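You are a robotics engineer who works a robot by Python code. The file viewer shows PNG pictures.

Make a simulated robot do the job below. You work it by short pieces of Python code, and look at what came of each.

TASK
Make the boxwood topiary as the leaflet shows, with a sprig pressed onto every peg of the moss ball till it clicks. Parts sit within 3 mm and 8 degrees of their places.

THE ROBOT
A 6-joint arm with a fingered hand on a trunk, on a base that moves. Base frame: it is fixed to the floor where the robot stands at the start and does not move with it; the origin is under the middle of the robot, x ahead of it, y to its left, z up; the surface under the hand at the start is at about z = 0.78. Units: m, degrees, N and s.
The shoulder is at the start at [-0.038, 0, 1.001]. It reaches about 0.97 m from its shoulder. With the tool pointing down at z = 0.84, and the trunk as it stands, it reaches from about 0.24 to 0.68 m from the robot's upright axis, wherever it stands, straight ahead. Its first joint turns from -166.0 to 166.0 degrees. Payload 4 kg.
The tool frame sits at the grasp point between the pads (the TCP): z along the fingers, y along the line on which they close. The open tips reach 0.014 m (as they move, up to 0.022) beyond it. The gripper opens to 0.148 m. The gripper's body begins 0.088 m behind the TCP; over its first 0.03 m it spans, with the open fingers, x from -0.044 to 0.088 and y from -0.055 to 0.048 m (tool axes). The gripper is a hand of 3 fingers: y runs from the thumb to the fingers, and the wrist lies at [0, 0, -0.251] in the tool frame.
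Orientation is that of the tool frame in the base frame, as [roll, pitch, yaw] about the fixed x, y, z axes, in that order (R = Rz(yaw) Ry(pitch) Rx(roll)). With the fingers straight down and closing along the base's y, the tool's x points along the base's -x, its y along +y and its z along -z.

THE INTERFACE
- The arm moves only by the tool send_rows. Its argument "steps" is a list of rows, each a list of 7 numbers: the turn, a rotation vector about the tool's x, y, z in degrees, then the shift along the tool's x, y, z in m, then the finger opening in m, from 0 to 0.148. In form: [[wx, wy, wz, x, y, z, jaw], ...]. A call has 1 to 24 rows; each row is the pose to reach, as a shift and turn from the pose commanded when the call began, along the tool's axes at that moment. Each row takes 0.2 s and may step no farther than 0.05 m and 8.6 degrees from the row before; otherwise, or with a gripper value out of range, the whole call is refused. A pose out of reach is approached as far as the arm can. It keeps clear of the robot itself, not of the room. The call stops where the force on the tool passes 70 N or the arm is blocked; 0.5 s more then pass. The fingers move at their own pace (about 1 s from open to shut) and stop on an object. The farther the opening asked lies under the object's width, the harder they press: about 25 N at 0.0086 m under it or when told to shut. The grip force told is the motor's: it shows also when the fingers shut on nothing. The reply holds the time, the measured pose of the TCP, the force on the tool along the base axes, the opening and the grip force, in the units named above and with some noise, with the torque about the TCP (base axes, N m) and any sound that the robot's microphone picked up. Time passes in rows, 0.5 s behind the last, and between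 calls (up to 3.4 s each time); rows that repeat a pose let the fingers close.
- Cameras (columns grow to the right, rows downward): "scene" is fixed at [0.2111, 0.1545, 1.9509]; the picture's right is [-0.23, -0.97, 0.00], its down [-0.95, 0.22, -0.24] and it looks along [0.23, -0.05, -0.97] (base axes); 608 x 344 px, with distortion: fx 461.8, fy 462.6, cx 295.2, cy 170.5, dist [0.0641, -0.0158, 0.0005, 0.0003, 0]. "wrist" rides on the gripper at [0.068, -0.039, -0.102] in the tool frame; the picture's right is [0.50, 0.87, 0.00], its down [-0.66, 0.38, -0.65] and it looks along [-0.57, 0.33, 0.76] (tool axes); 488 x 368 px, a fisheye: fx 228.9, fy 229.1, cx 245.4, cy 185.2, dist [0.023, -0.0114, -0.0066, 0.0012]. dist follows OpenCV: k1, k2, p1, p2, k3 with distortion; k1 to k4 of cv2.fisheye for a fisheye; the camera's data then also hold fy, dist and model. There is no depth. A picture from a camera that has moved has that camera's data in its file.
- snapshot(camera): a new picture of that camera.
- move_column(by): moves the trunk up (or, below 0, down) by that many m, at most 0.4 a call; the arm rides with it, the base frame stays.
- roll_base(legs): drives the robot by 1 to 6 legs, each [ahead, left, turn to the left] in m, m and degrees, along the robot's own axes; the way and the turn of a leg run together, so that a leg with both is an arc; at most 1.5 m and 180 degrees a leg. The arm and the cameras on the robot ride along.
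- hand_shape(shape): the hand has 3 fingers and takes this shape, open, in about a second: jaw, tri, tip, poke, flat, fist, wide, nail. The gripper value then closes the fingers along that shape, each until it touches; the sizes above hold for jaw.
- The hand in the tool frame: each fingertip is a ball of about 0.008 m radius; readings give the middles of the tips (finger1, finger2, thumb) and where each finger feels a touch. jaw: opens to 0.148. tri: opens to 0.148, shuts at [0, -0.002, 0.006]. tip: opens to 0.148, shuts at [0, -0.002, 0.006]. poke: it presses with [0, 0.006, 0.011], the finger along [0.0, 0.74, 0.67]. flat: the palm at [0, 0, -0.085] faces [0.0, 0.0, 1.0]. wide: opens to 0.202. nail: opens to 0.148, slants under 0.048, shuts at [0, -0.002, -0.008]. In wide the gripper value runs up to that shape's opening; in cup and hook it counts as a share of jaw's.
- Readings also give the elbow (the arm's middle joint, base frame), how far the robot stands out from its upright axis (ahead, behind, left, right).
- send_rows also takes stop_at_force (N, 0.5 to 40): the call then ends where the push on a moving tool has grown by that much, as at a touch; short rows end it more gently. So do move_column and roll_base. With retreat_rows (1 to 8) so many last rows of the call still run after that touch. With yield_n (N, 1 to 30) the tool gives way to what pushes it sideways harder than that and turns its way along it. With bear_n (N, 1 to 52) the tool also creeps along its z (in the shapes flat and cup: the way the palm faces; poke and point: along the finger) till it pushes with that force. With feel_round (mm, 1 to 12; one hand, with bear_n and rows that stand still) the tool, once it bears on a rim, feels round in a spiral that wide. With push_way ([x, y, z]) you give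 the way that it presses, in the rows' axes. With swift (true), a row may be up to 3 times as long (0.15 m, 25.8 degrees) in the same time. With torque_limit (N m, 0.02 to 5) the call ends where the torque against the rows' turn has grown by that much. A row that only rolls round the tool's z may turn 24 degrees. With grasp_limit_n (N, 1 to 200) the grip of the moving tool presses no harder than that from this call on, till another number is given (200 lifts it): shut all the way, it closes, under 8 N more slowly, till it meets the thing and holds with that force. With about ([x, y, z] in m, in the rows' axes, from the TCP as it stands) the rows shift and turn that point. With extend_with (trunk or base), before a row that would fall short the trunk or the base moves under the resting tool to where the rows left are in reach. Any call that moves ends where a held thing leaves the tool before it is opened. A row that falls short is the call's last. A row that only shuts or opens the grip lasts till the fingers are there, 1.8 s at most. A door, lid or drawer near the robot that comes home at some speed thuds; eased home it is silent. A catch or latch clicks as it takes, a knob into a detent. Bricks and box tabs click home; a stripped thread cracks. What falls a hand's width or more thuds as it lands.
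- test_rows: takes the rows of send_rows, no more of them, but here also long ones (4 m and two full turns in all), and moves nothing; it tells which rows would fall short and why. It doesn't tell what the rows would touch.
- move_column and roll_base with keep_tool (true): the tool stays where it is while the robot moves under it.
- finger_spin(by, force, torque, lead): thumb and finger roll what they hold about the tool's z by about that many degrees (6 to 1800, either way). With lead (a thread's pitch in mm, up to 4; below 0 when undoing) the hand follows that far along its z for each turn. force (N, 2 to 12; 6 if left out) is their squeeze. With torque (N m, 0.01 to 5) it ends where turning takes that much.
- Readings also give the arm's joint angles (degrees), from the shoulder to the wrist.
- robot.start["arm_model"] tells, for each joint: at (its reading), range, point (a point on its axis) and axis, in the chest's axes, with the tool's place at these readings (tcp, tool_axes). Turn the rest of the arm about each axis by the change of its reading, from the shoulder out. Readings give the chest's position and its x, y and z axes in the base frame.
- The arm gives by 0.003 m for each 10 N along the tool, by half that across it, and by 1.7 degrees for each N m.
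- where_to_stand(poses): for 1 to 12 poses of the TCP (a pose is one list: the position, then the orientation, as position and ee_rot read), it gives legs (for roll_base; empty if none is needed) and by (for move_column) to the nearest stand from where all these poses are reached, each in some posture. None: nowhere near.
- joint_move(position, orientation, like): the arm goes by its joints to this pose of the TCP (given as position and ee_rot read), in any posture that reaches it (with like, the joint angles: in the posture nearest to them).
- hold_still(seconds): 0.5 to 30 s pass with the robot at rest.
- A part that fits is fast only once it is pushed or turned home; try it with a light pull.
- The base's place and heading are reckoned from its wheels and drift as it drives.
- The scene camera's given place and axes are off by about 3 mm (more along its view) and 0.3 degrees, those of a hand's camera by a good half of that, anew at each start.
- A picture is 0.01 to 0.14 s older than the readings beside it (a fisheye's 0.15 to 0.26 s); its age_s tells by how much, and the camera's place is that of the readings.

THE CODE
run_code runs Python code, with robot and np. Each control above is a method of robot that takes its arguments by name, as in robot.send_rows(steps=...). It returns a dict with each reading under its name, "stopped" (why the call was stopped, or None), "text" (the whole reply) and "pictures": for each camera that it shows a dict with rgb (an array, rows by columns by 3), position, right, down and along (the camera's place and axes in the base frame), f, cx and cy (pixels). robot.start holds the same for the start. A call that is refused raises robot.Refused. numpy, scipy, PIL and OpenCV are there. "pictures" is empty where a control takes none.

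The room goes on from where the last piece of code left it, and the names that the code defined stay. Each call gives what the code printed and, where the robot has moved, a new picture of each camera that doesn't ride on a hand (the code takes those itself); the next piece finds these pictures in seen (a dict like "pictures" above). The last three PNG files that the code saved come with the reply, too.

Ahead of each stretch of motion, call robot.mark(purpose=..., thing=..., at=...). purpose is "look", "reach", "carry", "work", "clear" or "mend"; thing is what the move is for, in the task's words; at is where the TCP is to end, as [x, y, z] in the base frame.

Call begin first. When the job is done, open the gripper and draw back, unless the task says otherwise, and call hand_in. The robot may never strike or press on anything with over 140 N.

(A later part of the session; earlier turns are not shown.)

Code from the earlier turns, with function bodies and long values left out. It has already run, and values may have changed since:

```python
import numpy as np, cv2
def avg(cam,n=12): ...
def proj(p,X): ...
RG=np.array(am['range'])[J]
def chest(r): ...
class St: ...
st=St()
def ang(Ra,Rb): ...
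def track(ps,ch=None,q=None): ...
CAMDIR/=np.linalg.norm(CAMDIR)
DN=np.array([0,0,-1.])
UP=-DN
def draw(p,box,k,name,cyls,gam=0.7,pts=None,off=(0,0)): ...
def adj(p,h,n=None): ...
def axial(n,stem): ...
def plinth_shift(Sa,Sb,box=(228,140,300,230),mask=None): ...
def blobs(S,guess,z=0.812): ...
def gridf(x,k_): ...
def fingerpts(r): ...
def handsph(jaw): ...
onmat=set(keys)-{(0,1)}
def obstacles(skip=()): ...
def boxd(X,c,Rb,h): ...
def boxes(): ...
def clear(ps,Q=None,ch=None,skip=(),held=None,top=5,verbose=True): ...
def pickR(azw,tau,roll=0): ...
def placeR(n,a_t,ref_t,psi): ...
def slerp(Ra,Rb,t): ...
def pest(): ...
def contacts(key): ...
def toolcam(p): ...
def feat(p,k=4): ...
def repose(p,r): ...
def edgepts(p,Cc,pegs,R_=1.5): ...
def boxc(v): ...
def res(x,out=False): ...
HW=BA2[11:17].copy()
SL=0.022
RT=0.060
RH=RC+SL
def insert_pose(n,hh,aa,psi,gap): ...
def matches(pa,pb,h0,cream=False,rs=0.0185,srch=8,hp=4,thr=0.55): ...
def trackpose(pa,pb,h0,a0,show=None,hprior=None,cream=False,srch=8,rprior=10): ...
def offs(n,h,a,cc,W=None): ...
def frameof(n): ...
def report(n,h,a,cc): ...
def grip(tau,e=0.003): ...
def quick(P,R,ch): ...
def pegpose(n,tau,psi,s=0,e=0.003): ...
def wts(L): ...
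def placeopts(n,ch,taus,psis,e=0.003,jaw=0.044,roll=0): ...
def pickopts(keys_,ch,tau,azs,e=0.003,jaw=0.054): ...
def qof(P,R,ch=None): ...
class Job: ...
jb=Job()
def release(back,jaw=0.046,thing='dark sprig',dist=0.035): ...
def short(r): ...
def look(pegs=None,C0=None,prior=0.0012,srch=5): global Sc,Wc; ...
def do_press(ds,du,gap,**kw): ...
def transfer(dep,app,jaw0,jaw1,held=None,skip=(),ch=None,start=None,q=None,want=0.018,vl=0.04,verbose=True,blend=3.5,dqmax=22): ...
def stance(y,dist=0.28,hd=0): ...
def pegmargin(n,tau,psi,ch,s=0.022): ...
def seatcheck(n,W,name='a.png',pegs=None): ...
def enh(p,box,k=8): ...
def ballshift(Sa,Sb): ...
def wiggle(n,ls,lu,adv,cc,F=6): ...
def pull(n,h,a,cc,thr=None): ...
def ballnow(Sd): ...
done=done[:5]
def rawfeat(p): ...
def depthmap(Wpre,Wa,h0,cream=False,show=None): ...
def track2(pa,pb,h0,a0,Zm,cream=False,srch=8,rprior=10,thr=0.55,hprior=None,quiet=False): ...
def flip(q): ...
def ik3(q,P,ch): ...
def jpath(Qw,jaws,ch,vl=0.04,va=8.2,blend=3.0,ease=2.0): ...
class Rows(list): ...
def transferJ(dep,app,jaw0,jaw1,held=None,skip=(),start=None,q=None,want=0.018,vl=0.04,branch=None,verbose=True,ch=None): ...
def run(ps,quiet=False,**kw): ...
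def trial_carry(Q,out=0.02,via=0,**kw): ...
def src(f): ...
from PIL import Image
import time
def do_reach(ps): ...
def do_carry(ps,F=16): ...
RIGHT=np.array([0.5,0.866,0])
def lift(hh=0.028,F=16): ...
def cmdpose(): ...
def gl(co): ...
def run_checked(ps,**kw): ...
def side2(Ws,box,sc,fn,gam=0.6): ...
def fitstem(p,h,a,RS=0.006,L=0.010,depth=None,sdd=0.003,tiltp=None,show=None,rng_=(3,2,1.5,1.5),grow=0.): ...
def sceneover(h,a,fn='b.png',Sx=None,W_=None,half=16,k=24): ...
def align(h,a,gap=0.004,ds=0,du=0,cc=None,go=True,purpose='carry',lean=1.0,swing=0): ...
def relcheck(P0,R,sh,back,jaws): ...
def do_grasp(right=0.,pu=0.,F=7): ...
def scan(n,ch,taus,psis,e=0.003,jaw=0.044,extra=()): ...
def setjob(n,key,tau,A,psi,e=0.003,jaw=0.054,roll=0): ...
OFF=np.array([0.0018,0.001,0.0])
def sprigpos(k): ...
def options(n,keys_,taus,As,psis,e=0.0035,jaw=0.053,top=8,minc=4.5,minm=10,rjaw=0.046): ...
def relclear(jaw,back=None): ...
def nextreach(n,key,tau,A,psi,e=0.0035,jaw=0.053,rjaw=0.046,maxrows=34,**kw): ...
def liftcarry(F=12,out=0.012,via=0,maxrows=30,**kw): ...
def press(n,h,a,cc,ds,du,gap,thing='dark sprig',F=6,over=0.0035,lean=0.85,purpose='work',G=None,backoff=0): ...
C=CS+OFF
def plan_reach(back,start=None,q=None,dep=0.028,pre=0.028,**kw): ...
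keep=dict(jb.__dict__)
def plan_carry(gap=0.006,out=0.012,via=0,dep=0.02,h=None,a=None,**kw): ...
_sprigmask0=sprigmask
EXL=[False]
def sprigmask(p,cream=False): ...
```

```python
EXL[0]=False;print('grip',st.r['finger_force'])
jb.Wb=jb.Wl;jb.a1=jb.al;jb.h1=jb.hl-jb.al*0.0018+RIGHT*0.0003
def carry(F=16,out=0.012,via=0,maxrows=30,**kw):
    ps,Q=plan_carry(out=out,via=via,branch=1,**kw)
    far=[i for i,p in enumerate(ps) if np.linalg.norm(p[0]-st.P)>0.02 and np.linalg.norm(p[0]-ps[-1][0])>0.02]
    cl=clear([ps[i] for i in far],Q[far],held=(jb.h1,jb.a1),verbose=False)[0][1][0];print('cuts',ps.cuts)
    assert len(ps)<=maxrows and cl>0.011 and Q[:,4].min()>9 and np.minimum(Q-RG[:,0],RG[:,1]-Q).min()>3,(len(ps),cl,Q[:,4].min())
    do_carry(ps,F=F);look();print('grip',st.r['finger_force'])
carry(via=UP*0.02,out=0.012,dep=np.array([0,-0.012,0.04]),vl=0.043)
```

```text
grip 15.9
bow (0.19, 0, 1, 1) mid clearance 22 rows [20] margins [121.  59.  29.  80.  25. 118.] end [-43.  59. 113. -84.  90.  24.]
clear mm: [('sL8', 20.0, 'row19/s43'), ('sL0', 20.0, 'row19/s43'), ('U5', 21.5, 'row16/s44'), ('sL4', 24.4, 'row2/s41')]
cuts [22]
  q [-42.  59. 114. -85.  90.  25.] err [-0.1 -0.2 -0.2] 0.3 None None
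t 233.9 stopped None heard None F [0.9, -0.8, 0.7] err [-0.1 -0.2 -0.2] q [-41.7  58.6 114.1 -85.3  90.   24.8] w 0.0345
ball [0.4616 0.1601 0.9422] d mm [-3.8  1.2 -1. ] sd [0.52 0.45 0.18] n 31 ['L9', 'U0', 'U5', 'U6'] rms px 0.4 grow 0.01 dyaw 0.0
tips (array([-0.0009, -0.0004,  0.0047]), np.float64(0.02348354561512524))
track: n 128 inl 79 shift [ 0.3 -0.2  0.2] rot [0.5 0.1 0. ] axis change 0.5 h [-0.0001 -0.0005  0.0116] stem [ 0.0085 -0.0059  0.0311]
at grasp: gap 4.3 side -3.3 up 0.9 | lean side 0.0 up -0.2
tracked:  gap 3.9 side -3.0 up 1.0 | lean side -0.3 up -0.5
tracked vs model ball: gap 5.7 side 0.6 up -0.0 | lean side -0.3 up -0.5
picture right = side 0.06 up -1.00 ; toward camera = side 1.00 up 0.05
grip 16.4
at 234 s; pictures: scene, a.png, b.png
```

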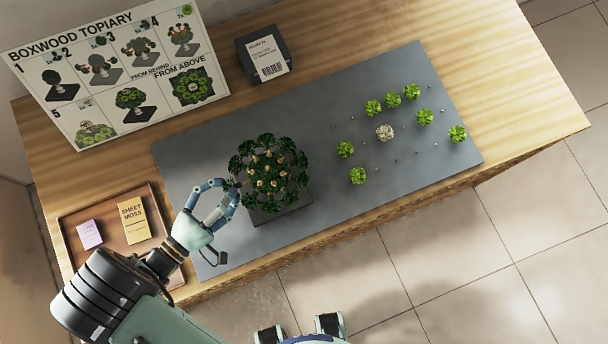

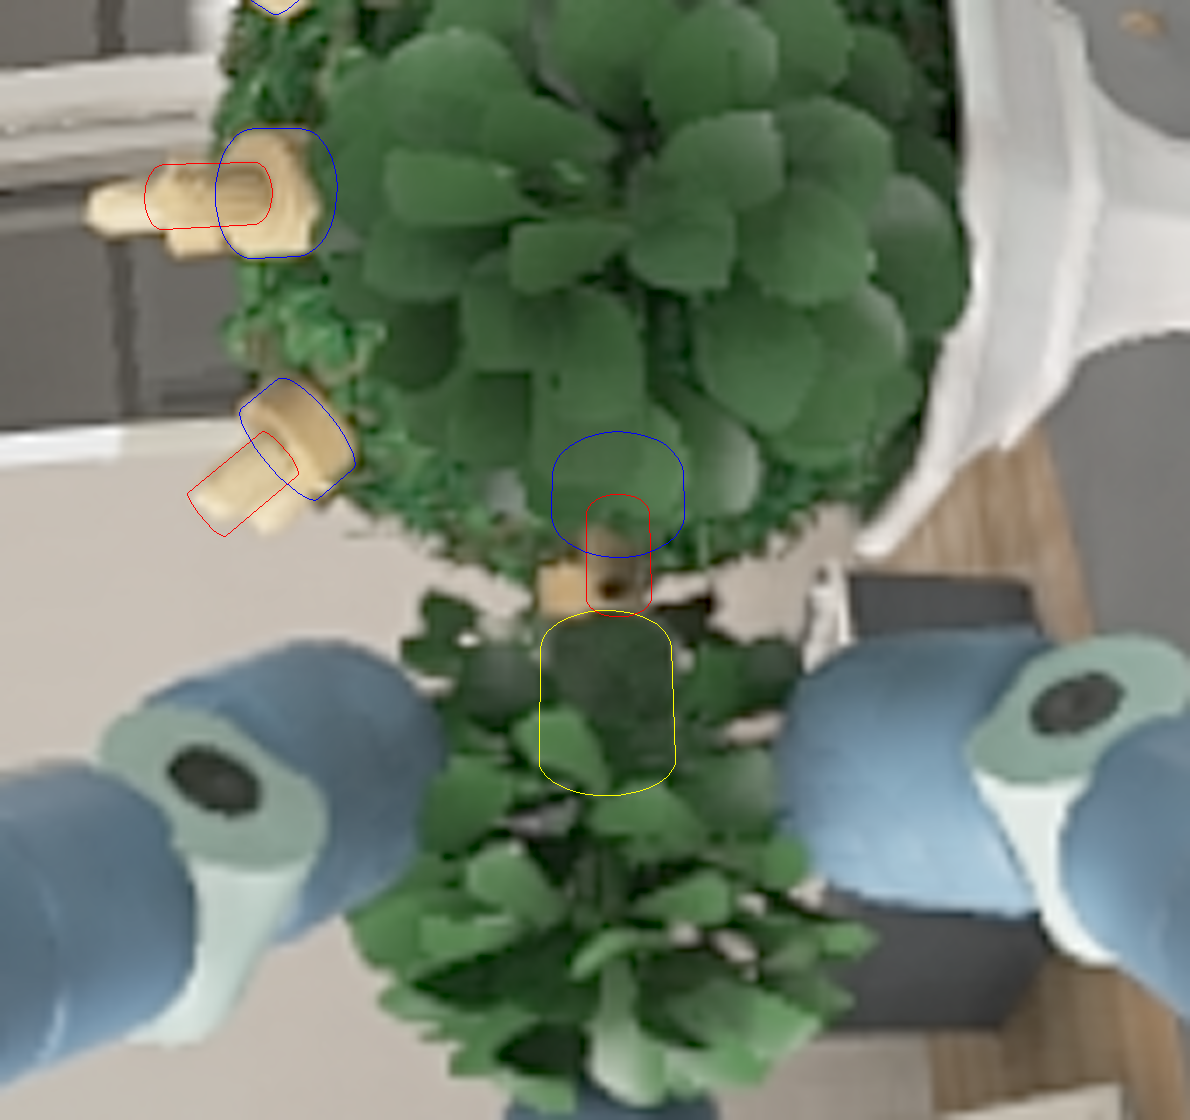

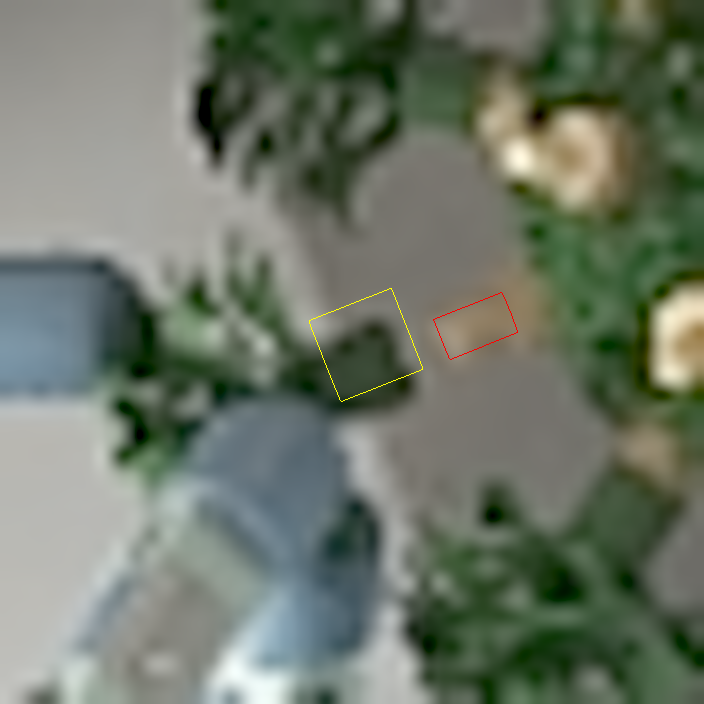

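```python
d,side,up=frameof('L9');jb.Cw=jb.Cw-side*0.0027-d*0.0015;offs('L9',jb.h2,jb.a2,jb.Cw)
do_press(0.3,-0.8,5.4,F=7,lean=0.6,over=0.005)
```

```text
gap 5.4 side -0.3 up 1.0 | lean side -0.3 up -0.5
press: turned 0.4 tips [[0.0196, 0.011, 0.005], [-0.0212, 0.0114, 0.0042], [-0.0004, -0.0239, 0.0049]] grip 15.8 ['stopped in row 12'] 12
  seat gap -0.2 side -0.0 up 0.0 | F out 3.8 side 0.0 up -0.8 | heard snap | stopped True
pull: moved 0.3 mm []
  seat gap 0.1 side -0.1 up 0.1 | F out -2.8 side 1.6 up -0.7 | heard None | stopped False
HOME ['L3', 'L4', 'L2', 'L1', 'L0', 'L6', 'L5', 'L7', 'L8', 'L9']
plinth corners px [(-3.84, -4.39, 0.865), (-0.01, -1.17, 0.974), (0.01, -2.02, 0.357), (-0.04, -0.56, 0.885)]
at 239 s; pictures: scene, a.png, b.png
```

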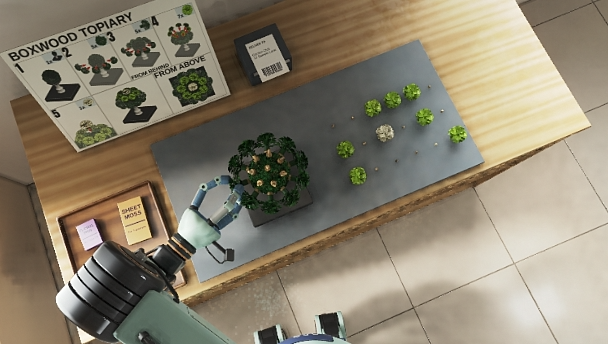

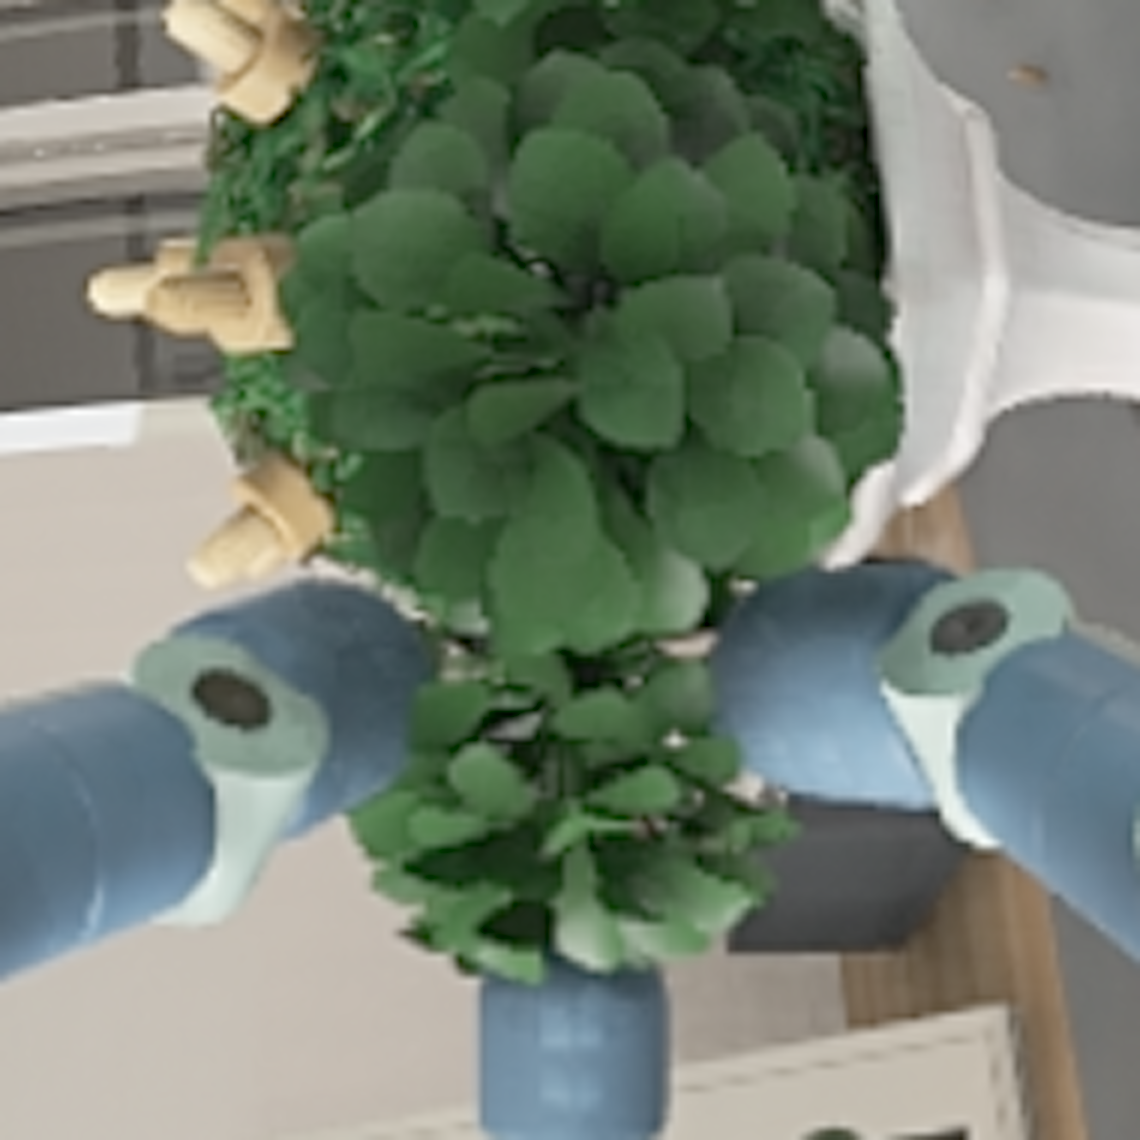

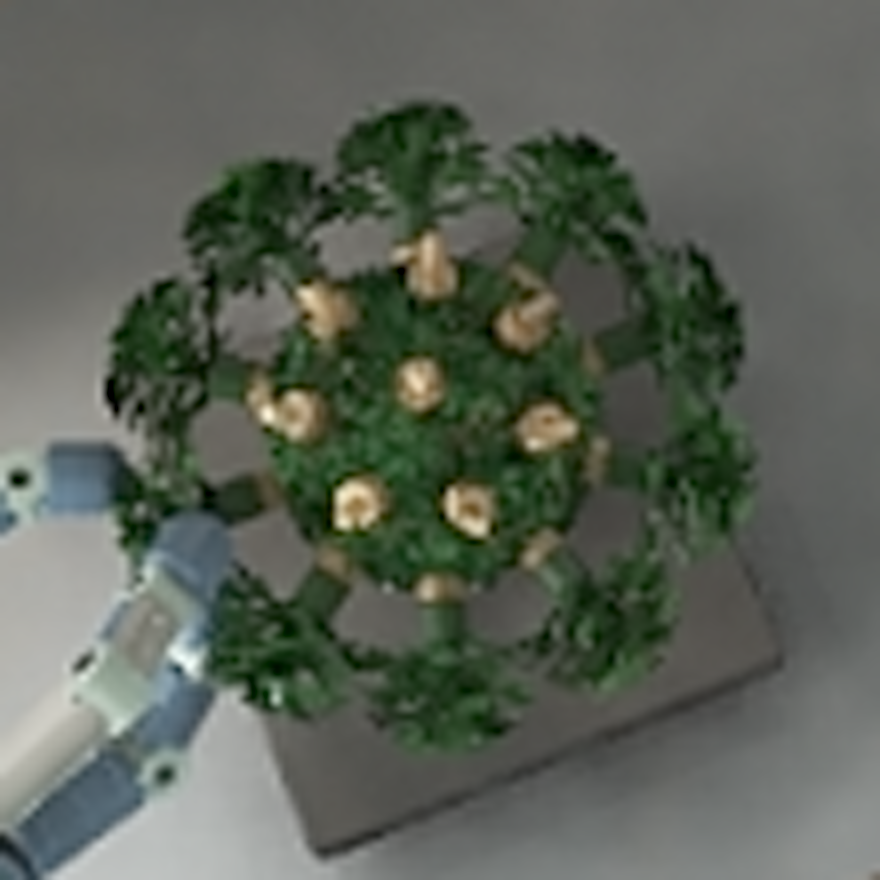

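```python
CS=ballnow(avg('scene',12));print(CS);C=CS+OFF
UPS=['U%d'%i for i in range(7)];LK=[(0,0),(1,0),(2,2),(2,3),(2,4),(1,4),(0,5)];CK=(1,2)
def alld(ps,Q=None,skip=()): return {n:v[0]*1e3 for n,v in clear(ps,Q,None,skip,verbose=False,top=200)}
def tables(taus=(16,22,28),e=0.0035):
    ch=chest(st.r);PK={};PL={};keepd=list(done)
    for tau in taus:
        h,a=grip(tau,e)
        for k_ in LK+[CK]:
            if k_ not in onmat: continue
            for A in range(10,370,15):
                Rg=pickR(A,tau);Pg=sprigpos(k_)-Rg@h;m,q=quick(Pg,Rg,ch)
                if m<-90: continue
                m=min(m,165-abs(q[5]),158-abs(q[3]),q[4]-8)
                if m<10: continue
                D=alld([(Pg-Rg[:,2]*s,Rg,0.052) for s in (0,0.013,0.026)],np.array([q]*3),[k_])
                D2=alld([(Pg+UP*s,Rg,0.052) for s in (0.04,0.08,0.12,0.16)],None,[k_])
                fixed=min([v for n,v in D.items() if not n.startswith('(') and n in('mat','plinth')]+[v-10 for n,v in list(D.items())+list(D2.items()) if n[0]=='s' or n in('ball','urn','printer','leaflet')])
                if fixed<5: continue
                PK.setdefault((k_,tau),[]).append((A,q,Rg,Pg,fixed,{eval(n):v for n,v in D.items() if n.startswith('(') and v<12},m))
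        done[:]=keepd+[u for u in UPS if u not in keepd]
        for n in UPS+['T']:
            if n in keepd: continue
            d=frameof(n)[0]
            for psi in (range(-100,101,10) if n!='T' else range(-180,180,10)):
                R=placeR(n,a,CAMDIR,psi);P=C+d*RH-R@h;m,q=quick(P+d*0.018,R,ch);m2,q2=quick(P,R,ch)
                if min(m,m2)<-90: continue
                m=min(m,m2,165-abs(q[5]),158-abs(q[3]),q[4]-8)
                if m<10: continue
                D=alld([(P,R,0.046),(P+d*0.01,R,0.046),(P-R[:,2]*0.015,R,0.046)],np.array([q2,q,q]),[n])
                fixed=min(v for k,v in D.items() if not k.startswith('sU'))
                if fixed<5: continue
                PL.setdefault((n,tau),[]).append((psi,q,R,P,fixed,{k[1:]:v for k,v in D.items() if k.startswith('sU') and v<12},m))
        done[:]=keepd
    return PK,PL
t0=time.time();PK,PL=tables();print(time.time()-t0)
for k,v in PK.items(): print(k,[x[0] for x in v])
for k,v in PL.items(): print(k,[(x[0],round(min([x[4]]+list(x[5].values())))) for x in v])
```

```text
[0.4636 0.1577 0.9432]
28.04978919029236
((0, 0), 16) [10, 25, 40, 55, 280, 295, 310, 325, 340, 355]
((1, 0), 16) [10, 25, 40, 55, 70, 205, 295, 310, 325, 340, 355]
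((2, 2), 16) [55, 70, 85, 100, 115, 130, 145, 160, 175, 190, 205, 220]
((2, 3), 16) [85, 100, 115, 130, 145, 160, 175, 190, 205, 220]
((2, 4), 16) [115, 130, 145, 160, 175]
((1, 4), 16) [55, 70, 85, 100, 115, 130, 145, 160, 175, 190, 205, 220]
((0, 5), 16) [55, 70, 85, 100, 115, 130, 145, 160, 175, 190, 205]
((1, 2), 16) [10, 25, 40, 55, 70, 85, 100, 115, 130, 160, 175, 190, 205, 295, 310, 325, 340, 355]
((0, 0), 22) [10, 25, 40, 55, 265, 280, 295, 310, 325, 340, 355]
((1, 0), 22) [10, 25, 40, 55, 70, 295, 310, 325, 340, 355]
((2, 2), 22) [55, 70, 85, 100, 115, 130, 175, 190, 205]
((2, 3), 22) [85, 100, 115, 130, 145, 160, 175, 190, 205, 220]
((2, 4), 22) [100, 115, 130, 145, 160, 175, 190]
((1, 4), 22) [70, 85, 100, 115, 130, 145, 160, 175, 190, 205]
((0, 5), 22) [55, 70, 85, 100, 115, 130, 145, 160, 175, 190]
((1, 2), 22) [10, 25, 40, 55, 70, 85, 100, 115, 190]
((0, 0), 28) [10, 25, 40, 115, 130, 175, 190, 205, 265, 280, 295, 310, 325, 340, 355]
((1, 0), 28) [10, 25, 40, 55, 280, 295, 310, 325, 340, 355]
((2, 2), 28) [70, 85, 100, 115, 190]
((2, 3), 28) [85, 100, 115, 175, 190, 205]
((2, 4), 28) [100, 115, 130, 145, 160, 175, 190, 205]
((1, 4), 28) [70, 85, 100, 115, 175, 190]
((0, 5), 28) [55, 70, 85, 100, 160, 175]
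((1, 2), 28) [25, 40, 55, 70, 85, 100]
('U1', 16) [(-80, 5), (-70, 8), (-60, 6), (-50, 1), (-40, -4), (-30, -8), (-20, -11), (-10, -12), (0, -11), (10, -12), (20, -11), (30, -8), (40, -4), (50, 1), (60, 6), (70, 8), (80, 5), (90, 2)]
('U2', 16) [(-80, 5), (-70, 7), (-60, 6), (-50, 1), (-40, -4), (-30, -8), (-20, -11), (-10, -12), (0, -11), (10, -12), (20, -11), (30, -8), (40, -4), (50, 1), (60, 6), (70, 8)]
('U3', 16) [(-50, 1), (-40, -4), (-30, -8), (-20, -11), (-10, -12), (0, -11), (10, -12), (20, -11), (30, -8), (40, -4), (50, 1), (60, 6), (70, 8)]
('U4', 16) [(-100, -3), (-90, 2), (-80, 5), (-70, 8), (-60, 6), (-50, 1), (-40, -4), (-30, -8), (-20, -11), (-10, -12), (0, -11), (10, -12), (20, -11), (30, -8), (40, -4), (50, 1)]
('U5', 16) [(-70, 8), (-60, 6), (-50, 1), (-40, -4), (-30, -8), (-20, -11), (-10, -12), (0, -11), (10, -12), (20, -11), (30, -8), (40, -4), (100, -3)]
('U6', 16) [(-20, -11), (-10, -12), (0, -11), (10, -12), (20, -11)]
('T', 16) [(-180, 0), (-170, 1), (-160, -1), (-150, -1), (-140, -1), (-130, -1), (-120, 1), (-110, 0), (-100, -1), (-90, -1), (-80, -1), (-70, 1), (-60, 0), (-50, -1), (-40, -1), (-30, -1), (-20, 1), (-10, 0), (0, -1), (10, -1), (20, -1), (30, 0), (40, 0), (50, -1), (60, -1), (140, 1), (150, -1), (160, -1), (170, -1)]
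('U0', 22) [(-30, -9)]
('U1', 22) [(-80, 6), (-70, 10), (-60, 5), (-50, 0), (-40, -5), (-30, -9), (-20, -12), (-10, -13), (0, -12), (10, -13), (20, -12), (30, -9), (40, -5), (50, 0), (60, 5)]
('U2', 22) [(-70, 6), (-60, 5), (-50, 0), (-40, -5), (-30, -9), (-20, -12), (-10, -13), (0, -12), (10, -13), (20, -12), (30, -9), (40, -5), (50, 0), (60, 5), (70, 7)]
('U3', 22) [(-60, 5), (-50, 0), (-40, -5), (-30, -9), (-20, -12), (-10, -13), (0, -12), (10, -13), (20, -12), (30, -9), (40, -5), (50, 0), (60, 5), (70, 7), (80, 6)]
('U4', 22) [(-100, -4), (-90, 1), (-80, 6), (-70, 7), (-60, 5), (-50, 0), (-40, -5), (-30, -9), (-20, -12), (-10, -13), (0, -12), (10, -13), (20, -12), (30, -9), (40, -5), (50, 0), (60, 5)]
('U5', 22) [(-70, 7), (-60, 5), (-50, 0), (-40, -5), (-30, -9), (-20, -12), (-10, -13), (0, -12), (10, -13), (20, -12), (30, -9)]
('U6', 22) [(-20, -12), (-10, -13), (0, -12)]
('T', 22) [(-180, -2), (-170, 0), (-160, -2), (-150, -3), (-140, -3), (-130, -2), (-120, 0), (-110, -1), (-100, -3), (-90, -3), (-80, -2), (-70, 0), (-60, -1), (-50, -3), (-40, -2), (-30, -2), (-20, -1), (-10, -1), (10, -2), (20, -2), (30, -1), (40, -1), (50, -2), (130, -1), (140, 0), (150, -2), (160, -3), (170, -3)]
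('U0', 28) [(-70, 5), (-60, 5), (-50, -1), (-40, -6), (-30, -11), (-20, -14), (-10, -15), (0, -13)]
('U1', 28) [(-80, 6), (-70, 10), (-60, 5), (-50, -1), (-40, -6), (-30, -11), (-20, -14), (-10, -15), (0, -13), (10, -15), (20, -14), (30, -11), (40, -6), (50, 0)]
('U2', 28) [(-70, 5), (-60, 5), (-50, -1), (-40, -6), (-30, -11), (-20, -14), (-10, -15), (0, -13), (10, -15), (20, -14), (30, -11), (40, -6), (50, 0), (60, 5), (70, 6)]
('U3', 28) [(-60, 5), (-50, -1), (-40, -6), (-30, -11), (-20, -14), (-10, -15), (0, -13), (10, -15), (20, -14), (30, -11), (40, -6), (50, 0), (60, 5), (70, 6)]
('U4', 28) [(-100, -5), (-70, 6), (-60, 5), (-50, -1), (-40, -6), (-30, -11), (-20, -14), (-10, -15), (0, -13), (10, -15), (20, -14), (30, -11), (40, -6), (50, 0), (60, 5)]
('U5', 28) [(-70, 6), (-60, 5), (-50, -1), (-40, -6), (-30, -11), (-20, -14), (-10, -15), (0, -13), (10, -15), (20, -14), (30, -11)]
('T', 28) [(-180, -3), (-170, -1), (-160, -3), (-150, -4), (-140, -4), (-130, -3), (-120, -1), (-110, -3), (-100, -4), (-90, -4), (-80, -4), (-70, -1), (-60, -3), (-50, -4), (-40, -4), (-30, -4), (20, -4), (30, -2), (130, -3), (140, -1), (150, -4), (160, -4), (170, -4)]
at 239 s; pictures: none, as the robot has not moved
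```

```python
ch=chest(st.r)
for n in ('U6','U0','U5','U1'):
    d=frameof(n)[0]
    for tau in (16,22,28):
        h,a=grip(tau,0.0035);row=[]
        for psi in (-70,-50,-20,0,20,50,70):
            R=placeR(n,a,CAMDIR,psi);P=C+d*RH-R@h;m,q=quick(P+d*0.018,R,ch);row.append('%d:%s'%(psi,','.join('%d'%x for x in q[2:])))
        print(n,tau,'  '.join(row))
for e in (0.003,0.006,0.008):
    print(e,end=' ');keepd=list(done);done.extend(UPS)
    for tau in (0,6,10): placeopts('T',ch,(tau,),range(-60,61,10),e=e,jaw=0.044)
    done[:]=keepd
```

```text
U6 16 -70:147,-122,27,0  -50:143,-105,21,-37  -20:136,-70,23,-99  0:132,-59,29,-128  20:129,-55,36,-149  50:126,-57,46,-173  70:125,-60,51,173
U6 22 -70:149,-144,24,16  -50:144,-119,13,-27  -20:135,-52,18,-120  0:130,-43,28,-146  20:125,-43,38,-162  50:121,-48,50,178  70:120,-53,56,167
U6 28 -70:150,-169,24,35  -50:144,-158,7,6  -20:133,-26,16,-149  0:126,-28,30,-163  20:121,-32,41,-174  50:116,-41,55,171  70:114,-47,61,162
U0 16 -70:143,96,35,60  -50:142,89,28,52  -20:141,81,17,36  0:142,83,9,19  20:144,141,3,-54  50:148,-150,14,-145  70:152,-152,24,-159
U0 22 -70:139,83,39,69  -50:137,73,32,66  -20:137,54,20,63  0:138,34,12,69  20:140,-22,6,112  50:145,-112,16,-178  70:150,-129,27,-176
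U0 28 -70:135,74,45,76  -50:132,61,38,75  -20:132,38,26,79  0:133,14,19,90  20:136,-24,15,116  50:142,-88,21,161  70:147,-112,32,171
U5 16 -70:112,-54,56,-17  -50:110,-48,54,-43  -20:106,-37,56,-83  0:101,-31,60,-108  20:95,-28,67,-130  50:88,-26,77,-160  70:83,-28,83,-178
U5 22 -70:117,-61,51,-11  -50:116,-51,47,-40  -20:109,-34,49,-86  0:102,-26,56,-113  20:95,-22,65,-135  50:84,-21,80,-164  70:78,-24,88,178
U5 28 -70:122,-69,46,-3  -50:120,-57,39,-36  -20:112,-31,43,-91  0:104,-20,52,-119  20:95,-16,64,-141  50:81,-16,82,-167  70:73,-20,93,175
U1 16 -70:106,43,66,64  -50:109,41,61,48  -20:114,41,51,20  0:119,45,44,-1  20:124,52,39,-27  50:130,70,36,-75  70:133,81,40,-106
U1 22 -70:101,38,71,69  -50:104,34,64,54  -20:112,33,51,29  0:118,36,42,8  20:125,46,33,-18  50:133,76,29,-77  70:137,93,35,-116
U1 28 -70:96,33,76,73  -50:100,29,68,59  -20:109,25,53,37  0:117,26,40,19  20:125,36,28,-6  50:136,84,21,-82  70:141,109,31,-128
0.003 T tau 0    38/3    38/3    38/3    38/3    38/3    38/3    38/3    38/3    38/3    38/3    38/3    38/3    38/3
T tau 6    36/2    35/1    34/2    34/1    33/3    33/2    33/1    33/2    33/1    34/2    34/3    35/1    36/2
T tau 10    34/1    32/1    31/1    30/1    30/2    29/2    29/1    29/1    30/1    31/2    32/2    33/1    34/1
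0.006 T tau 0    39/5    39/5    39/5    39/5    39/5    39/5    39/5    39/5    39/5    39/5    39/5    39/5    39/5
T tau 6    36/4    35/3    34/4    34/4    33/5    33/4    33/4    33/4    33/4    34/5    34/5    35/4    36/4
T tau 10    34/3    33/3    31/3    30/3    30/4    29/4    29/3    30/3    30/3    31/4    32/4    33/3    34/3
0.008 T tau 0    39/7    39/6    39/7    39/7    39/7    39/7    39/6    39/7    39/7    39/7    39/7    39/7    39/7
T tau 6    36/6    35/5    34/5    34/5    33/6    33/6    33/5    33/5    33/5    34/6    35/6    35/5    36/5
T tau 10    34/5    33/4    31/4    30/4    30/6    29/5    29/4    30/4    30/4    31/5    32/5    33/4    34/4
at 239 s; pictures: none, as the robot has not moved
```

```python
def mvcost(qa,Ra,Pa,qb,Rb,Pb):
    dq=qb-qa;c5=np.cos(np.radians((qa[4]+qb[4])/2))
    rot=max(ang(Ra,Rb),abs(dq[5]+dq[3]*c5)*0.9)
    return max(rot/8.2,np.abs(dq).max()/13,(np.linalg.norm(Pa-Pb)*1.25+0.08)/0.04)+0.15*rot/8.2
def beam(width=300):
    qs=track([(st.P-st.R[:,2]*0.05,st.R,0)])[0][-1];todo=[u for u in UPS if u not in done];ks=[k for k in LK if k in onmat]
    B=[(0,frozenset(todo),frozenset(ks),(qs,st.R,st.P),[])];cache={}
    def mc(a,b):
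        k=(id(a[0]),id(b[0]))
        if k not in cache: cache[k]=mvcost(*a,*b)
        return cache[k]
    for step in range(len(todo)):
        N={}
        for c0,td,kk,s,pl in B:
            for tau in (16,22,28):
                places=[(n,x) for n in td if (n=='U6' or 'U6' not in td) for x in PL.get((n,tau),[]) if all(v>=6 or k in td for k,v in x[5].items())]
                places=[(n,x,min([x[4]]+[v for k,v in x[5].items() if k not in td])) for n,x in places]
                for k_ in kk:
                    for p in PK.get((k_,tau),[]):
                        cp=min([p[4]]+[v for k,v in p[5].items() if k in kk or k==CK])
                        if cp<5: continue
                        c1=c0+mc(s,p[1:4])+0.5*max(0,8-cp)+0.1*max(0,20-p[6])+(2 if tau==16 else 0)
                        for n,x,cx in places:
                            c2=c1+mc(p[1:4],x[1:4])+0.7*max(0,10-cx)+0.1*max(0,20-x[6]);key=(td-{n},kk-{k_},n,x[0]//30)
                            if key not in N or c2<N[key][0]: N[key]=(c2,td-{n},kk-{k_},x[1:4],pl+[(n,k_,tau,p[0],x[0],round(cp),round(cx),round(c1-c0),round(c2-c1),p[1].round().tolist(),x[1].round().tolist())])
        per={};B=[]
        for v in sorted(N.values(),key=lambda v:v[0]):
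            per[v[2]]=per.get(v[2],0)+1
            if per[v[2]]<=max(6,width//max(1,len({w[2] for w in N.values()}))): B.append(v)
        print(step,len(N),len(B))
    return B[0]
t0=time.time();best=beam(150);print(time.time()-t0,best[0])
for s_ in best[4]: print(s_)
```

```text
0 12 12
1 597 147
2 1856 210
3 1637 210
4 521 147
5 77 77
6 4 4
8.460411548614502 227.07702309440066
('U6', (1, 4), 22, 175, 0, 10, 14, 20, 21, [42.0, 64.0, 67.0, 33.0, 31.0, -123.0], [-15.0, 11.0, 130.0, -44.0, 29.0, -146.0])
('U2', (0, 5), 22, 100, -40, 10, 18, 22, 18, [40.0, 64.0, 68.0, -23.0, 30.0, -2.0], [15.0, 43.0, 74.0, 13.0, 86.0, 23.0])
('U0', (1, 0), 28, 25, -50, 9, 11, 11, 13, [15.0, 68.0, 59.0, -17.0, 72.0, 89.0], [23.0, 13.0, 133.0, 62.0, 38.0, 76.0])
('U1', (0, 0), 22, 340, -70, 10, 10, 11, 11, [26.0, 59.0, 77.0, -0.0, 61.0, 114.0], [28.0, 33.0, 102.0, 38.0, 71.0, 69.0])
('U3', (2, 2), 28, 70, -50, 9, 11, 15, 14, [17.0, 74.0, 44.0, -30.0, 62.0, 49.0], [-3.0, 51.0, 61.0, -13.0, 94.0, 3.0])
('U4', (2, 3), 22, 130, -50, 9, 11, 15, 17, [28.0, 64.0, 67.0, -14.0, 26.0, -25.0], [-15.0, 41.0, 80.0, -28.0, 78.0, -26.0])
('U5', (2, 4), 22, 160, -70, 10, 7, 18, 21, [36.0, 70.0, 53.0, 16.0, 33.0, -87.0], [-27.0, 25.0, 118.0, -61.0, 51.0, -11.0])
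at 239 s; pictures: none, as the robot has not moved
```

```python
PLAN=[s_[:5] for s_ in best[4]]
cam=adj(jb.Wpre,HW);ims=[]
def ring_px(cam,X,r):
    v=X-cam['position'];v/=np.linalg.norm(v);a=np.cross(v,UP);a/=np.linalg.norm(a);b=np.cross(v,a);t=np.linspace(0,2*np.pi,60)
    return proj(cam,X+r*(np.outer(np.cos(t),a)+np.outer(np.sin(t),b)))
for k_ in [(1,1),(1,0),(0,5),(2,2)]:
    X=sprigpos(k_);c=proj(cam,X)[0];rr=np.abs(ring_px(cam,X,0.02)-c).max();hf=int(rr*1.5)+2;k=int(round(230/hf));box=(int(c[0])-hf,int(c[1])-hf,int(c[0])+hf,int(c[1])+hf)
    o=draw(cam,box,k,None,[(X,DN,0.010,SL,0.006,(255,255,0))])
    for r_,col in ((0.0197,(255,0,0)),(0.023,(0,0,255))): cv2.polylines(o,[np.round((ring_px(cam,X,r_)-box[:2]+.5)*k-.5).astype(np.int32)],True,col,1)
    ims.append(cv2.resize(o,(460,460)))
Image.fromarray(np.vstack([np.hstack(ims[:2]),np.hstack(ims[2:])])).save('a.png')
```

```text
at 239 s; pictures: a.png
```

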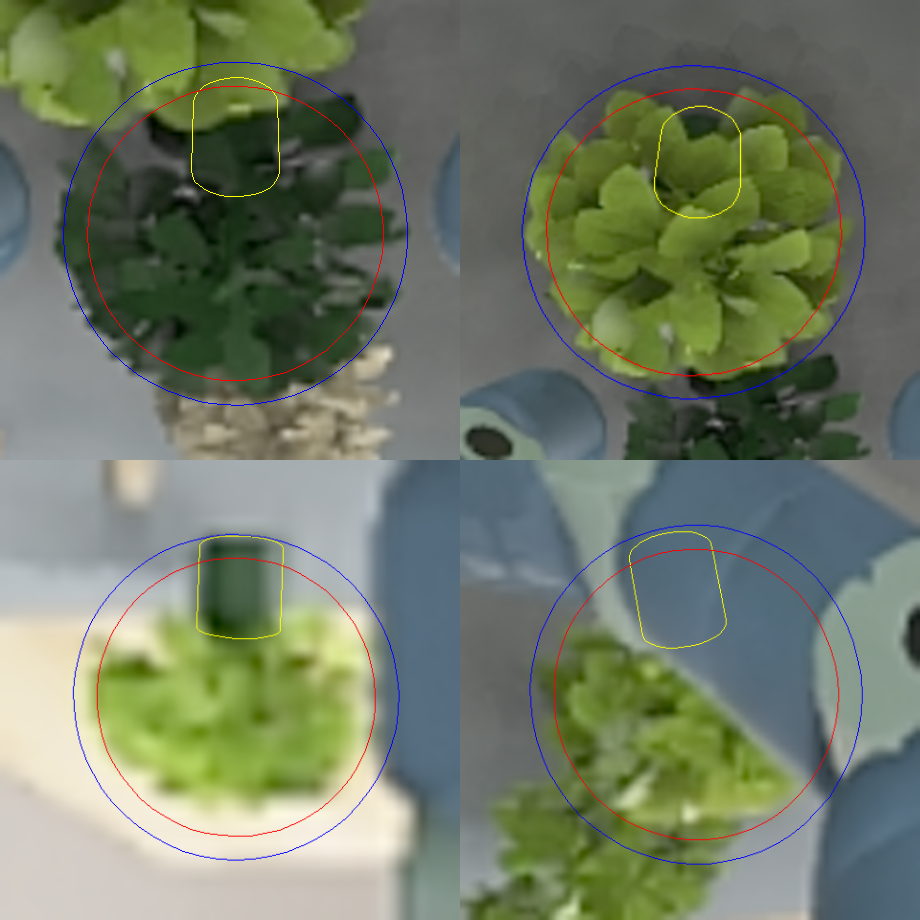

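```python
nextreach('U6',(1,4),22,175,0,e=0.0027,jaw=0.05)
```

```text
release [[('sL9', 3.3), ('sL8', 9.5)], [('sL9', 4.2), ('sL0', 10.7)], [('sL9', 9.1), ('sL0', 12.9)], [('sL9', 23.0), ('sL0', 23.2)]]
q pick [  42.   64.   67.   33.   31. -123.] q place [ -13.   14.  129.  -46.   27. -145.] clear mm: [('mat', 9.9, 'row0/s0'), ('(0, 5)', 11.4, 'row0/s30'), ('(2, 4)', 21.1, 'row0/s12')]
bow (0.11, 0.08, 0.6, 1) mid clearance 24 rows [23] margins [119.  58.  23.  84.  26.  48.] end [  43.   60.   71.   33.   32. -124.]
clear mm: [('sL0', 13.7, 'row1/s0'), ('(1, 4)', 17.0, 'row22/s24'), ('sL9', 21.4, 'row1/s12'), ('(0, 5)', 23.0, 'row22/s28')]
released None None [-0.5, -0.2, 0.2] None
  q [  43.   60.   71.   33.   32. -124.] err [-0.8 -1.1  0.2] 0.2 None None
t 246.0 stopped None heard None F [-0.1, 0.2, 0.2] err [-0.8 -1.1  0.2] q [  43.3   60.3   71.    32.6   31.8 -123.7] w 0.0503
[[-1.0724 -1.2872  0.7917]
 [-0.4686 -1.3341  1.7007]
 [-0.53   -0.9193 -0.3113]]
at 246 s; pictures: scene, c.png, b.png
```

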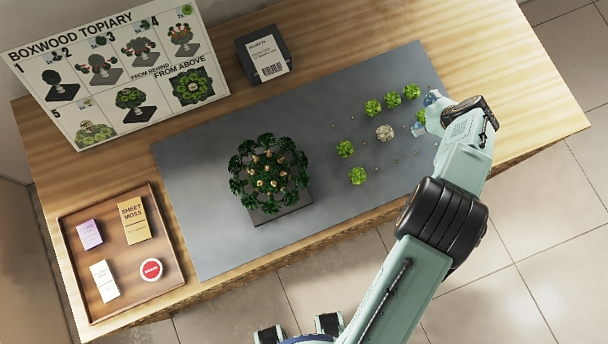

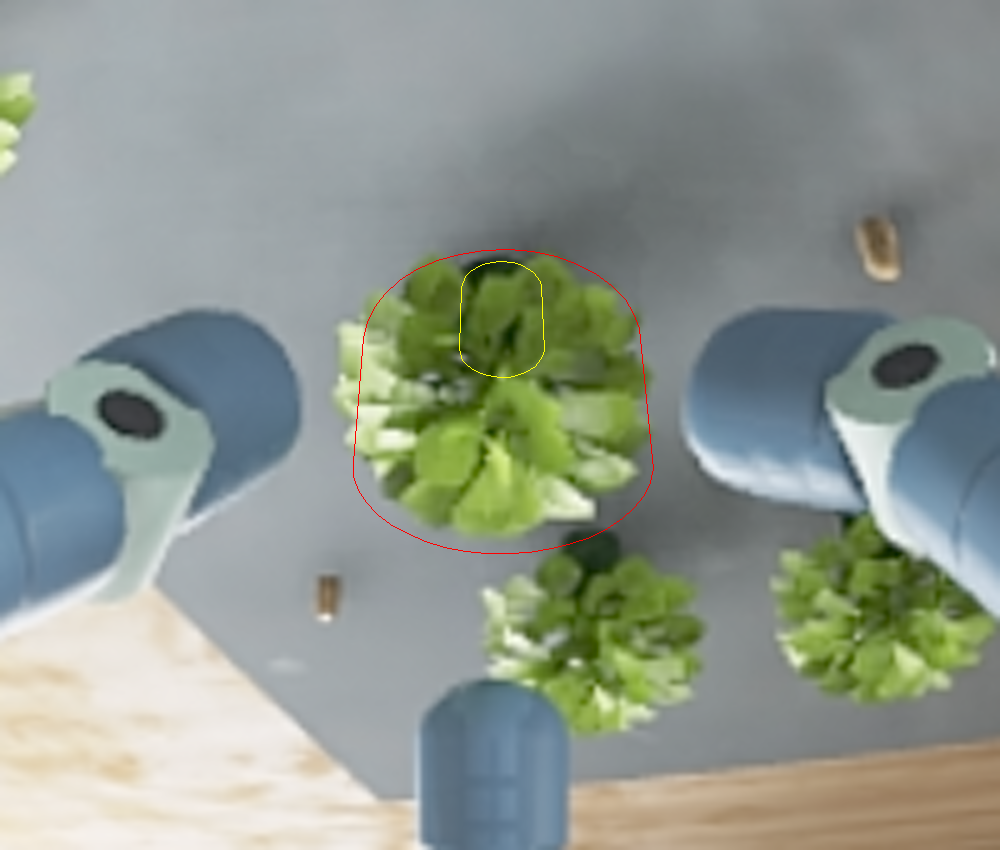

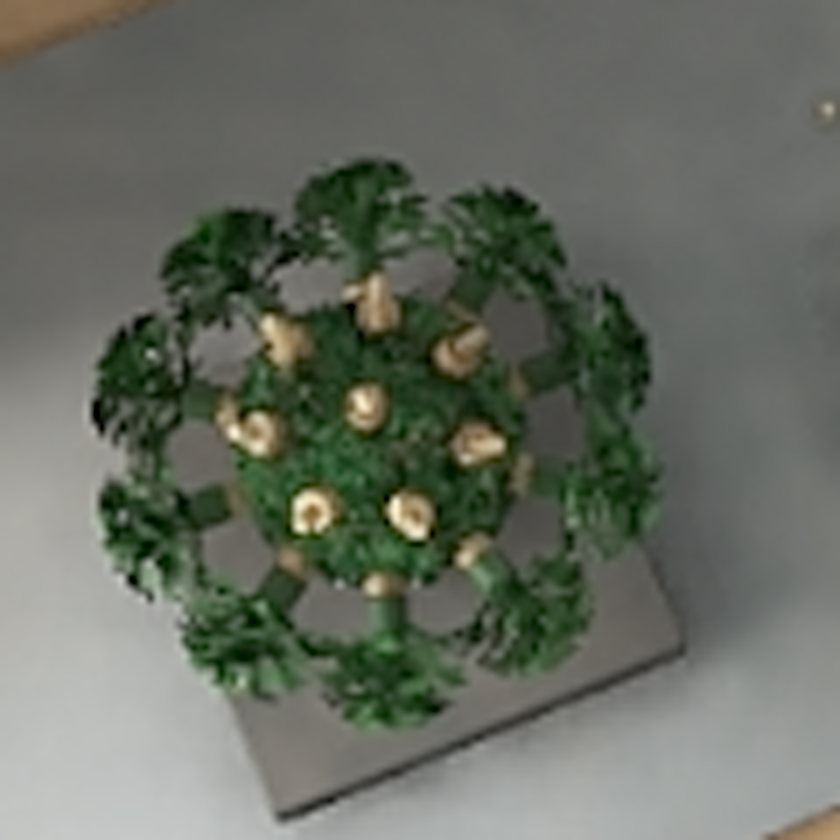

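```python
do_grasp(right=-1.0,pu=0.5)
```

```text
t 247.3 stopped None heard None F [-0.3, 0.2, 0.2] err [-0.7 -1.  -0.6] q [  42.6   64.7   66.6   32.3   31.6 -122.8] w 0.0503
off target [-0.1  0.1 -1.3] None
t 248.8 stopped None heard None F [-0.3, -0.9, 0.6] err [-0.7 -1.1 -0. ] q [  42.6   64.6   66.7   32.4   31.5 -122.9] w 0.0309
tips [[0.0199, 0.0123, 0.0058], [-0.0208, 0.0116, 0.0051], [-0.0008, -0.0222, 0.0061]] circ (array([-0.0003,  0.0009,  0.0057]), np.float64(0.023146372982969867)) h0 [-0.0001  0.0002  0.0078] grip 4.8
track: n 315 inl 244 shift [-0.9  1.2 -0.9] rot [ 0.2  0.  -0.4] axis change 0.4 h [-0.0009  0.0014  0.0069] stem [ 0.0061 -0.0028  0.0273]
at 249 s; pictures: scene, b.png, a.png
```

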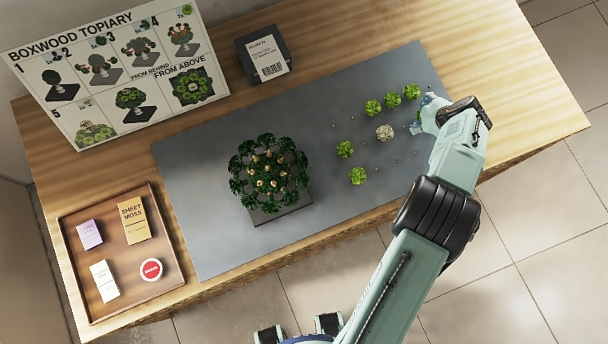

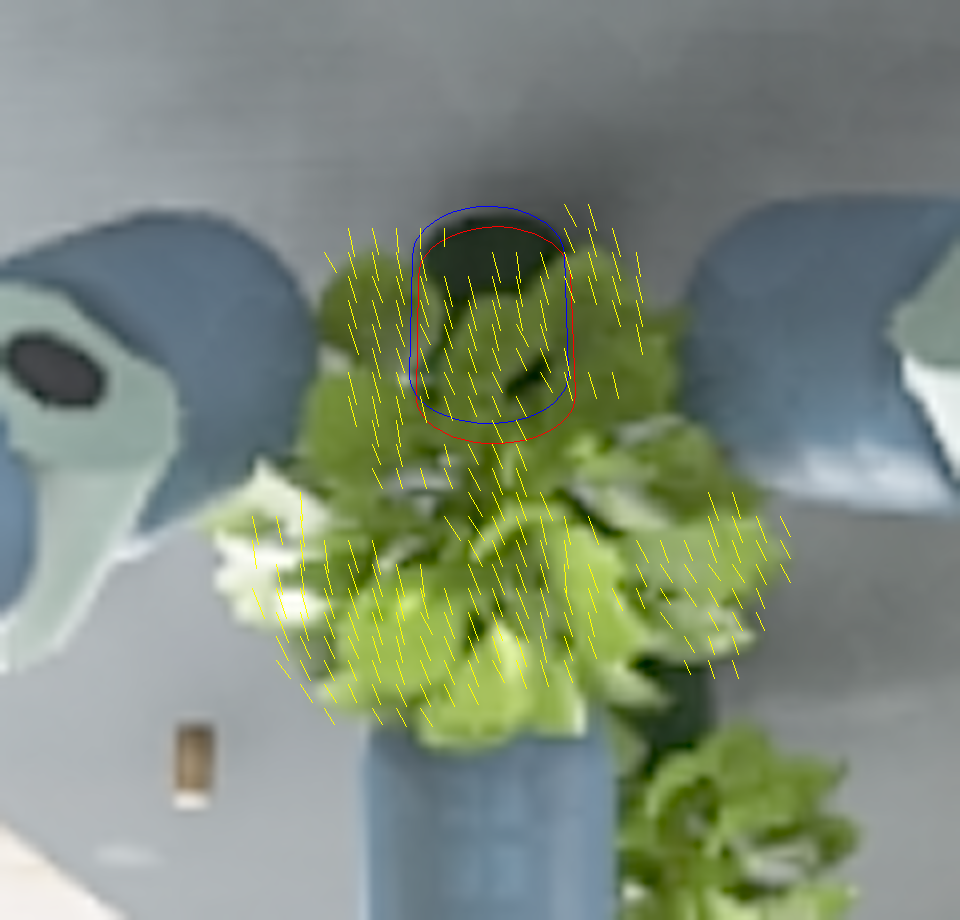

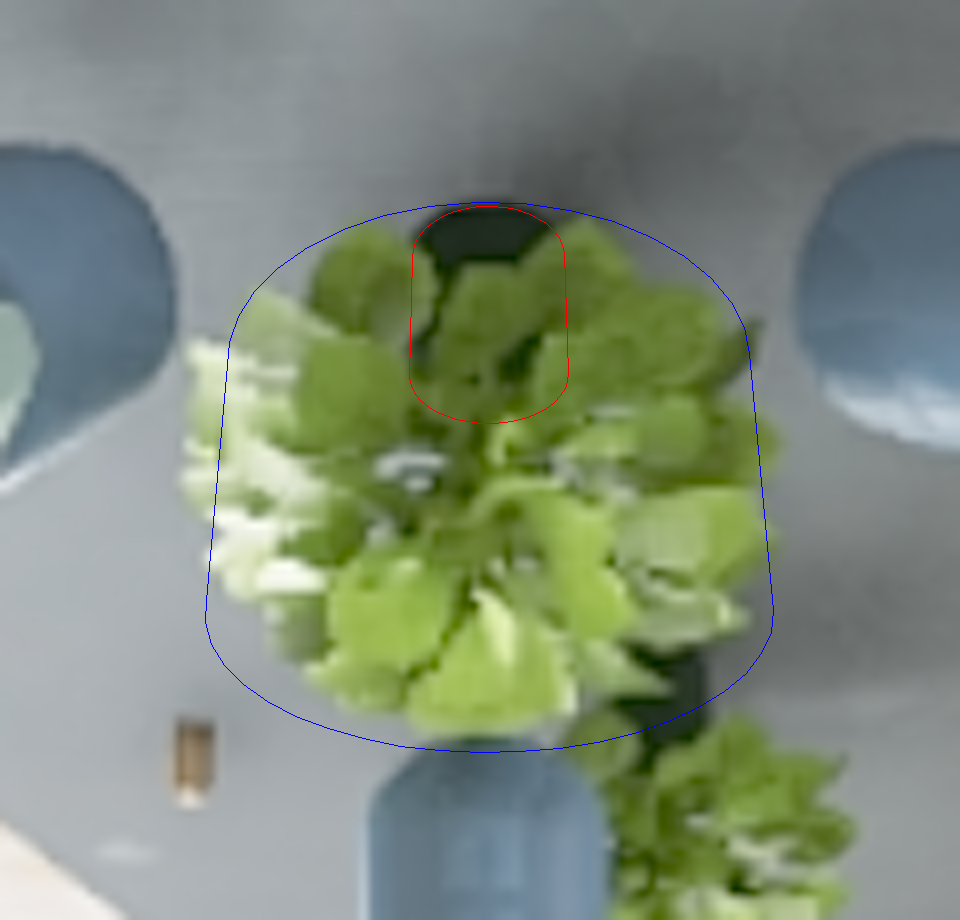

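```python
lift(F=16);print(st.r['finger_force'])
def stemview(W_,h,a,fn='a.png'):
    cam=toolcam(W_);c=proj(cam,h-a*0.016)[0];draw(cam,(int(c[0])-28,int(c[1])-22,int(c[0])+28,int(c[1])+22),16,fn,[(h,-a,0.010,SL,0.006)],gam=0.55)
stemview(jb.Wl,jb.hl,jb.al)
```

```text
t 250.0 stopped None heard None F [-0.4, -0.3, -0.4] err [-0.1 -0.6  1. ] q [  42.7   61.3   68.2   31.    33.  -121.3] w 0.03
tips (array([-0.0002,  0.0016,  0.0053]), np.float64(0.02271162973950942))
track: n 312 inl 294 shift [-0.2 -0.2 -0. ] rot [-0.7  0.1  0.9] axis change 0.9 h [-0.0011  0.0013  0.0069] stem [ 0.0061 -0.0027  0.0273]
11.5
at 250 s; pictures: scene, b.png, a.png
```

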